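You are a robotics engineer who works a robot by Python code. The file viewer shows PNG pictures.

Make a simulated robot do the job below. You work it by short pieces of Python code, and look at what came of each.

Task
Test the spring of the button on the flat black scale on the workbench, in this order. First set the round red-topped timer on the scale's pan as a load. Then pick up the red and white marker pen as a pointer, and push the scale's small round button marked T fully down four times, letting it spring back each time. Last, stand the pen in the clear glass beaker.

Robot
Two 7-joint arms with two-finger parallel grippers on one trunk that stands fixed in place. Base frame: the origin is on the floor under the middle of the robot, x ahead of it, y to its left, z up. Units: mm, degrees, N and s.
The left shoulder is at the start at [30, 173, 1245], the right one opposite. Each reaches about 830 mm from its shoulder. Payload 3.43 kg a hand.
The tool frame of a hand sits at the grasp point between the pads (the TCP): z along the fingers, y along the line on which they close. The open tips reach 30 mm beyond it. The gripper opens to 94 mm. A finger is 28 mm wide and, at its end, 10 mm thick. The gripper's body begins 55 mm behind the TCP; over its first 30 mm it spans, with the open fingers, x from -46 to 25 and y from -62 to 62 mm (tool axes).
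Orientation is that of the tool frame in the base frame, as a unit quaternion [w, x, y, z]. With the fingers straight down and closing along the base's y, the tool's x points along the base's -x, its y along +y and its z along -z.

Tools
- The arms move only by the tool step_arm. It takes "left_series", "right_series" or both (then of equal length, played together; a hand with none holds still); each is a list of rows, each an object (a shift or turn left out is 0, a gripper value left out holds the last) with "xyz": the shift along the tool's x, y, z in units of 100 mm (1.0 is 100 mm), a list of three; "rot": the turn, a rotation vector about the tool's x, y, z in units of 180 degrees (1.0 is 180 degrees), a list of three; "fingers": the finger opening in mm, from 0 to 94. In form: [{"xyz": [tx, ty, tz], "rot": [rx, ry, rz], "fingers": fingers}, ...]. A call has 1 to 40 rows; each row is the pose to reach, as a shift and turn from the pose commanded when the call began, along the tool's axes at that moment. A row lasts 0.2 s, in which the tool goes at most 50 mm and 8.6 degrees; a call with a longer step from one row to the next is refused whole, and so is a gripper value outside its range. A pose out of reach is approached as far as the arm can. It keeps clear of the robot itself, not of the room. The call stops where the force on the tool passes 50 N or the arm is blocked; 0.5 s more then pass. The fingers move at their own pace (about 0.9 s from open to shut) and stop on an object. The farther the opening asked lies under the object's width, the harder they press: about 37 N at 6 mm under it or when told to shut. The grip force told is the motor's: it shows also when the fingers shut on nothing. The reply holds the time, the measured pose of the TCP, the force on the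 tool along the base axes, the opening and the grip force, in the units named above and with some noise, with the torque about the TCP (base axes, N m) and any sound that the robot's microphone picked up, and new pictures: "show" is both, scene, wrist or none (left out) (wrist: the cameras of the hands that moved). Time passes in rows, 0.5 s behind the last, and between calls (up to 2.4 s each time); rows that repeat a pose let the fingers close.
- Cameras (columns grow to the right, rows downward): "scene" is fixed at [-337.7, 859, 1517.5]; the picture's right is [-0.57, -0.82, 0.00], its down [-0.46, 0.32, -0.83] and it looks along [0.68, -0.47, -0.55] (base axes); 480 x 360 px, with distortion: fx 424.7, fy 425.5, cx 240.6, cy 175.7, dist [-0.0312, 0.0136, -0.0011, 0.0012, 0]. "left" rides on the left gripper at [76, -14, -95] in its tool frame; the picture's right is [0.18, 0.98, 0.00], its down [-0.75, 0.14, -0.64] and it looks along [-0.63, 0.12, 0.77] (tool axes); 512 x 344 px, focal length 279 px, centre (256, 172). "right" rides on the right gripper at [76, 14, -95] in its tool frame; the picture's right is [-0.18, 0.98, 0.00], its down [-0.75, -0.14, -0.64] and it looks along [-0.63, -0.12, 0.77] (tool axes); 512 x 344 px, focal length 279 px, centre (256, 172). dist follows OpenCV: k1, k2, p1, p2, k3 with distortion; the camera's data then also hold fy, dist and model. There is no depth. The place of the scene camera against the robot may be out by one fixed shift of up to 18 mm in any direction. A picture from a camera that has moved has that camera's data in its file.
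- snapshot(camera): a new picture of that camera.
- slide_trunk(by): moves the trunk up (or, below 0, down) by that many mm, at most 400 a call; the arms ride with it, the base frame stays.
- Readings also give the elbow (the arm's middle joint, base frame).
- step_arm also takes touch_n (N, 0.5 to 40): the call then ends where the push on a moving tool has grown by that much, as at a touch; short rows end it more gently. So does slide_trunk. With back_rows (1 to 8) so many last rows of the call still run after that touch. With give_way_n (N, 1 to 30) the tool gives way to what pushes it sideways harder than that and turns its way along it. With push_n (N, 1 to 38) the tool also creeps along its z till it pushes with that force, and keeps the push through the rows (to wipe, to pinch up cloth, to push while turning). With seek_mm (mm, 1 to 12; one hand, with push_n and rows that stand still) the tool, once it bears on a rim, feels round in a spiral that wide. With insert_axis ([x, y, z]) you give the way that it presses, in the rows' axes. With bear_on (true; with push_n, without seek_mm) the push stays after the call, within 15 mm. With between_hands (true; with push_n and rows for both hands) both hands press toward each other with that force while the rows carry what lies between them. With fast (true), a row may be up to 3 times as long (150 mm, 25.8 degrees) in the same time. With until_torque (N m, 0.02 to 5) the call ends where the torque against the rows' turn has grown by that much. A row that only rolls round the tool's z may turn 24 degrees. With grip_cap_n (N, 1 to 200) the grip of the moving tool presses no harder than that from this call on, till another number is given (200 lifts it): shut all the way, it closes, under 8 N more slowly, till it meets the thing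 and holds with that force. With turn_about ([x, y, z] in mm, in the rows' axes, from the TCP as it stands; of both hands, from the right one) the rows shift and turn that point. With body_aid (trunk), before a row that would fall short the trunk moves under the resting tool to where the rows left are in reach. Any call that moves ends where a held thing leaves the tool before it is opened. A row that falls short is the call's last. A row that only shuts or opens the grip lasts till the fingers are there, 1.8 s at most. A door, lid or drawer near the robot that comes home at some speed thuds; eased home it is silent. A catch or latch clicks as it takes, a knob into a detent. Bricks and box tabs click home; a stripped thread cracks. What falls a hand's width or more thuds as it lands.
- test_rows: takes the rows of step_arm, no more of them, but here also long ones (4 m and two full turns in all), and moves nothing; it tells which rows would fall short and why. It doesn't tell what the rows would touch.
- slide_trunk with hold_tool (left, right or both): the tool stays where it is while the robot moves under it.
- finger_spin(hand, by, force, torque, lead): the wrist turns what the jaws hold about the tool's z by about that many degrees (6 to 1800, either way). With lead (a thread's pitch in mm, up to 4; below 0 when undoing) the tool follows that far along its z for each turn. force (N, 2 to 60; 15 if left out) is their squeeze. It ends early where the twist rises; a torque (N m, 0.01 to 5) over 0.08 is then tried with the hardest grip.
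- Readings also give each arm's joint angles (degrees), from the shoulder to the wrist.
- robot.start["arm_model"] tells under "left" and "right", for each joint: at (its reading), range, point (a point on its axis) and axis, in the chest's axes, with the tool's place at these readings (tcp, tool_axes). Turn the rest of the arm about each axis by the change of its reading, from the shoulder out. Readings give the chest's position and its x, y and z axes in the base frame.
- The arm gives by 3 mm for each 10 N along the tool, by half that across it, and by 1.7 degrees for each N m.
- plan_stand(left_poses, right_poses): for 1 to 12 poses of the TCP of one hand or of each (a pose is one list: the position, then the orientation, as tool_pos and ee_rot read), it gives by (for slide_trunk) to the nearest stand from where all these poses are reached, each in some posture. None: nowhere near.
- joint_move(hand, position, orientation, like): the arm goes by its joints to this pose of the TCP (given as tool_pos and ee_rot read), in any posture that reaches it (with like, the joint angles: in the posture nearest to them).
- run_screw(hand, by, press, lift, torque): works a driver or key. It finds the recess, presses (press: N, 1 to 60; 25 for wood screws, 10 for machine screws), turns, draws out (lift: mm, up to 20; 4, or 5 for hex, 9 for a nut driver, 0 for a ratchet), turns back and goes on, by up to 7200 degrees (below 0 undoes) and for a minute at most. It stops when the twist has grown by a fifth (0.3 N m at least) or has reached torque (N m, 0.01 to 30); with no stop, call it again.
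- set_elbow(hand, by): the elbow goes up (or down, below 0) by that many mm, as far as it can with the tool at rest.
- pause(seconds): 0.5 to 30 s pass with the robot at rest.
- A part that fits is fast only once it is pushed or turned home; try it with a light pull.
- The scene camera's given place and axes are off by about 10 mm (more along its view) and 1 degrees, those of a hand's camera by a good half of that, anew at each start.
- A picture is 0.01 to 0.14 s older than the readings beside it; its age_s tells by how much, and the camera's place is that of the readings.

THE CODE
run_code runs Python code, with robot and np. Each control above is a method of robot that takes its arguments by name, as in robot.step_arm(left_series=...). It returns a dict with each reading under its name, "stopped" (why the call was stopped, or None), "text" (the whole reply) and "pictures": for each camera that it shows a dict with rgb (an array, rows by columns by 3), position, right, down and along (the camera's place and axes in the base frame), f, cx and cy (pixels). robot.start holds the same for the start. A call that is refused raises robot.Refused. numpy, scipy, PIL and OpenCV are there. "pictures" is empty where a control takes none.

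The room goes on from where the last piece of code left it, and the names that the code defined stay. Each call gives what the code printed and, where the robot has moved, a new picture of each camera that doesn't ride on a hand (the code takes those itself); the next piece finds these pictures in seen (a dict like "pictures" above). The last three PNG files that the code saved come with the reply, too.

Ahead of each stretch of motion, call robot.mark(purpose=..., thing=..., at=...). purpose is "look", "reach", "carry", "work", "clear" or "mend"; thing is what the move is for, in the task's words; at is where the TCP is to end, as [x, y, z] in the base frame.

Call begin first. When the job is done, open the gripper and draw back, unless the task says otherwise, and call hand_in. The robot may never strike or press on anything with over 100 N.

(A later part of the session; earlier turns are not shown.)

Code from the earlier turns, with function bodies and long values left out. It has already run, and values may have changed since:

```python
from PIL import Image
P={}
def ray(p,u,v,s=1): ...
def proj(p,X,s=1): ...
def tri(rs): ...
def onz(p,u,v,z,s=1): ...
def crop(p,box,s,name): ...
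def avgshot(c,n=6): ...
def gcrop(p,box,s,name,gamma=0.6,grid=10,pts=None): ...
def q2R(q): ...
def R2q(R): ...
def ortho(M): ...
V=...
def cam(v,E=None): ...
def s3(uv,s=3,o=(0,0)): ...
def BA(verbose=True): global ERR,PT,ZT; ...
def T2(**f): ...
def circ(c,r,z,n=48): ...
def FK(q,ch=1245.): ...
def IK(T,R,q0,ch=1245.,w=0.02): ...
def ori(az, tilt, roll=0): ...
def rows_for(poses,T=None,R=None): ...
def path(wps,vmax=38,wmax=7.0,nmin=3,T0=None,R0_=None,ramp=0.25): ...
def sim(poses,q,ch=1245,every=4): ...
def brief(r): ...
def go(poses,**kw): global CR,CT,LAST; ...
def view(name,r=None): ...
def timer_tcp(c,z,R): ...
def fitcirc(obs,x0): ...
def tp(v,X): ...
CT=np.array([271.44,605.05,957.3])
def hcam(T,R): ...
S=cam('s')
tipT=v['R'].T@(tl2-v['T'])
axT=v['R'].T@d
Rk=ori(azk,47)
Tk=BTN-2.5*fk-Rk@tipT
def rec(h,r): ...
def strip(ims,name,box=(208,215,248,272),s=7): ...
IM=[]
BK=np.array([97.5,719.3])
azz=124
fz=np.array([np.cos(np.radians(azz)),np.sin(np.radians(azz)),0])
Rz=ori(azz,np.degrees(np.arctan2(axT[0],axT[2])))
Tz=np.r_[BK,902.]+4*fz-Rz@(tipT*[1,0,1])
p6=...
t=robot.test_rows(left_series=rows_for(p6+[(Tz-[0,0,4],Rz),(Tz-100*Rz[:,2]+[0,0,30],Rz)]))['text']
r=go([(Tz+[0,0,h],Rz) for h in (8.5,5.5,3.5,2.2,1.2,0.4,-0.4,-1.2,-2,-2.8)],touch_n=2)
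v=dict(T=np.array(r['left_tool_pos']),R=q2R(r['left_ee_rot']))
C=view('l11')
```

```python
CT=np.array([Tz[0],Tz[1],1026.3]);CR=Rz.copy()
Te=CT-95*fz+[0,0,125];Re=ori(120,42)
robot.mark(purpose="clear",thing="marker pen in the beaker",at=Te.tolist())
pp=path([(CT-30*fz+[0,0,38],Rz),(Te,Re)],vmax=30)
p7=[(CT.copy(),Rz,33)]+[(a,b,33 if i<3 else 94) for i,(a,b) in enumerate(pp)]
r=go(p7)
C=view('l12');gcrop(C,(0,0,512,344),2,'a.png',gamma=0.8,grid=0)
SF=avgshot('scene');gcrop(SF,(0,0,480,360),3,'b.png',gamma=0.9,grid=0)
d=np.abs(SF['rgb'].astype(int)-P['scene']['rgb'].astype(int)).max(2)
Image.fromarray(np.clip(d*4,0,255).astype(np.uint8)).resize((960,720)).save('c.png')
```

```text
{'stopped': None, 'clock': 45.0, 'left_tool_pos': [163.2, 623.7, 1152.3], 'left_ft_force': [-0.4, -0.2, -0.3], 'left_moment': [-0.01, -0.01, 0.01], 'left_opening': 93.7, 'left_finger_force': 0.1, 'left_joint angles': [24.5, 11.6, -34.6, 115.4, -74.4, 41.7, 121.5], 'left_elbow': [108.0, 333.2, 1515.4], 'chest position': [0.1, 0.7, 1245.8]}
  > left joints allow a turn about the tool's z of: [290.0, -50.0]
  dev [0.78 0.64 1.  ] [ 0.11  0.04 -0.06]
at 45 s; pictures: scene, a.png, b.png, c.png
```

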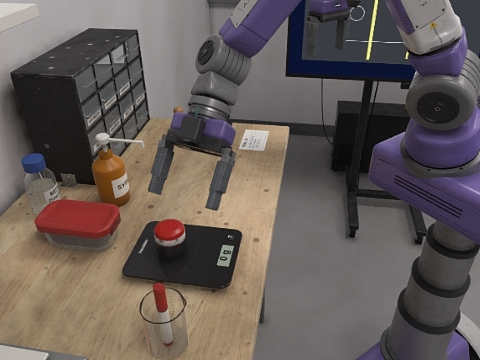

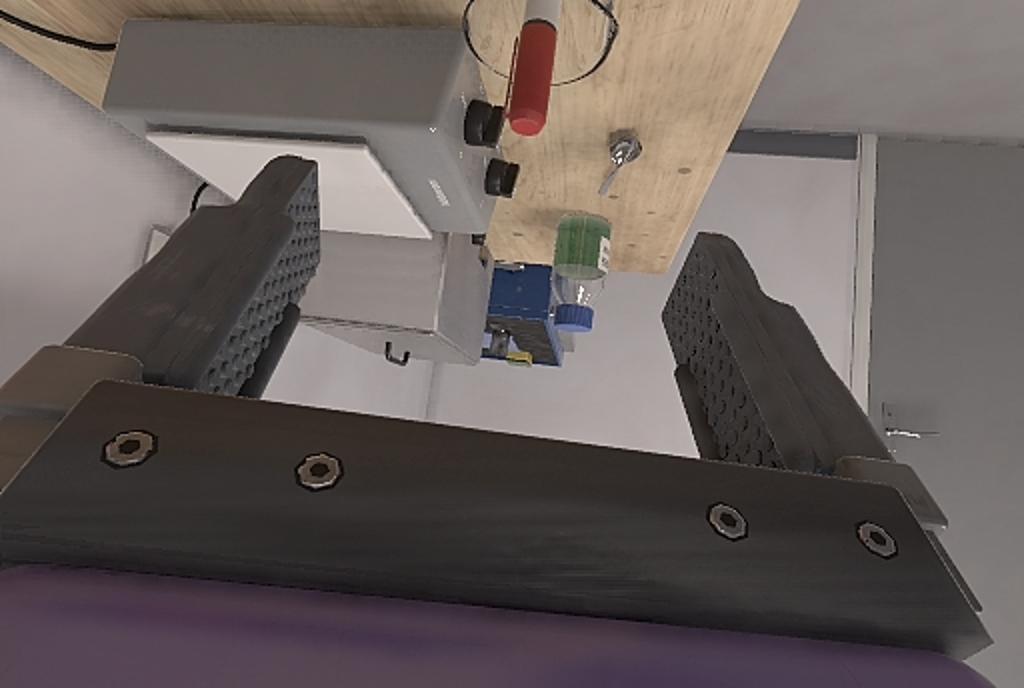

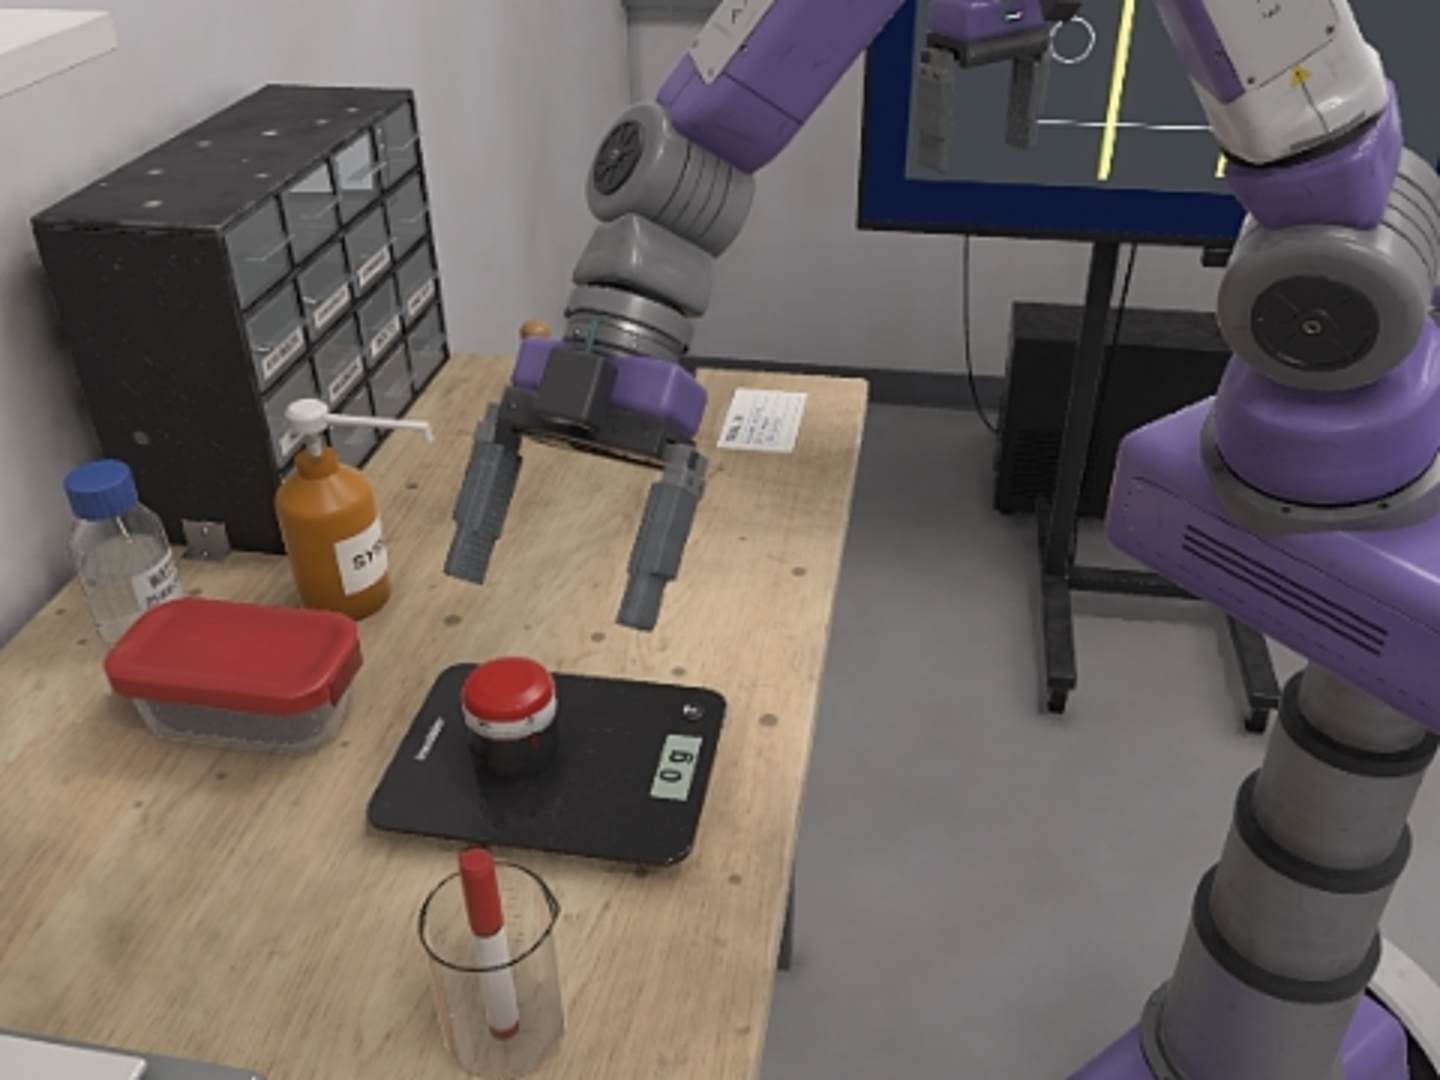

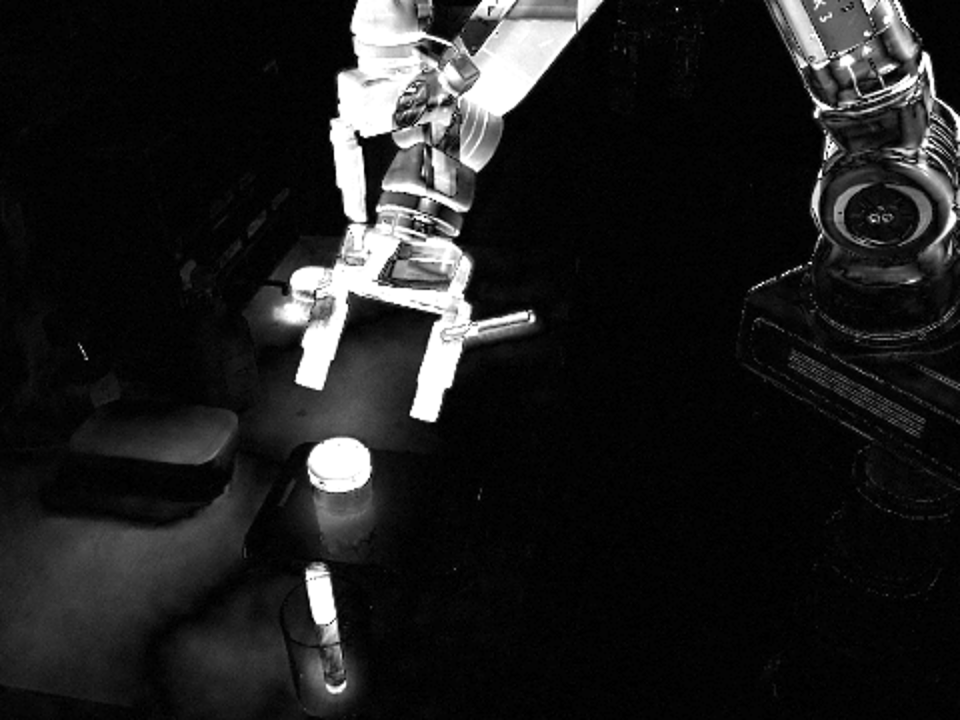

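Request:
hand_in()

```text
Handed in.
```

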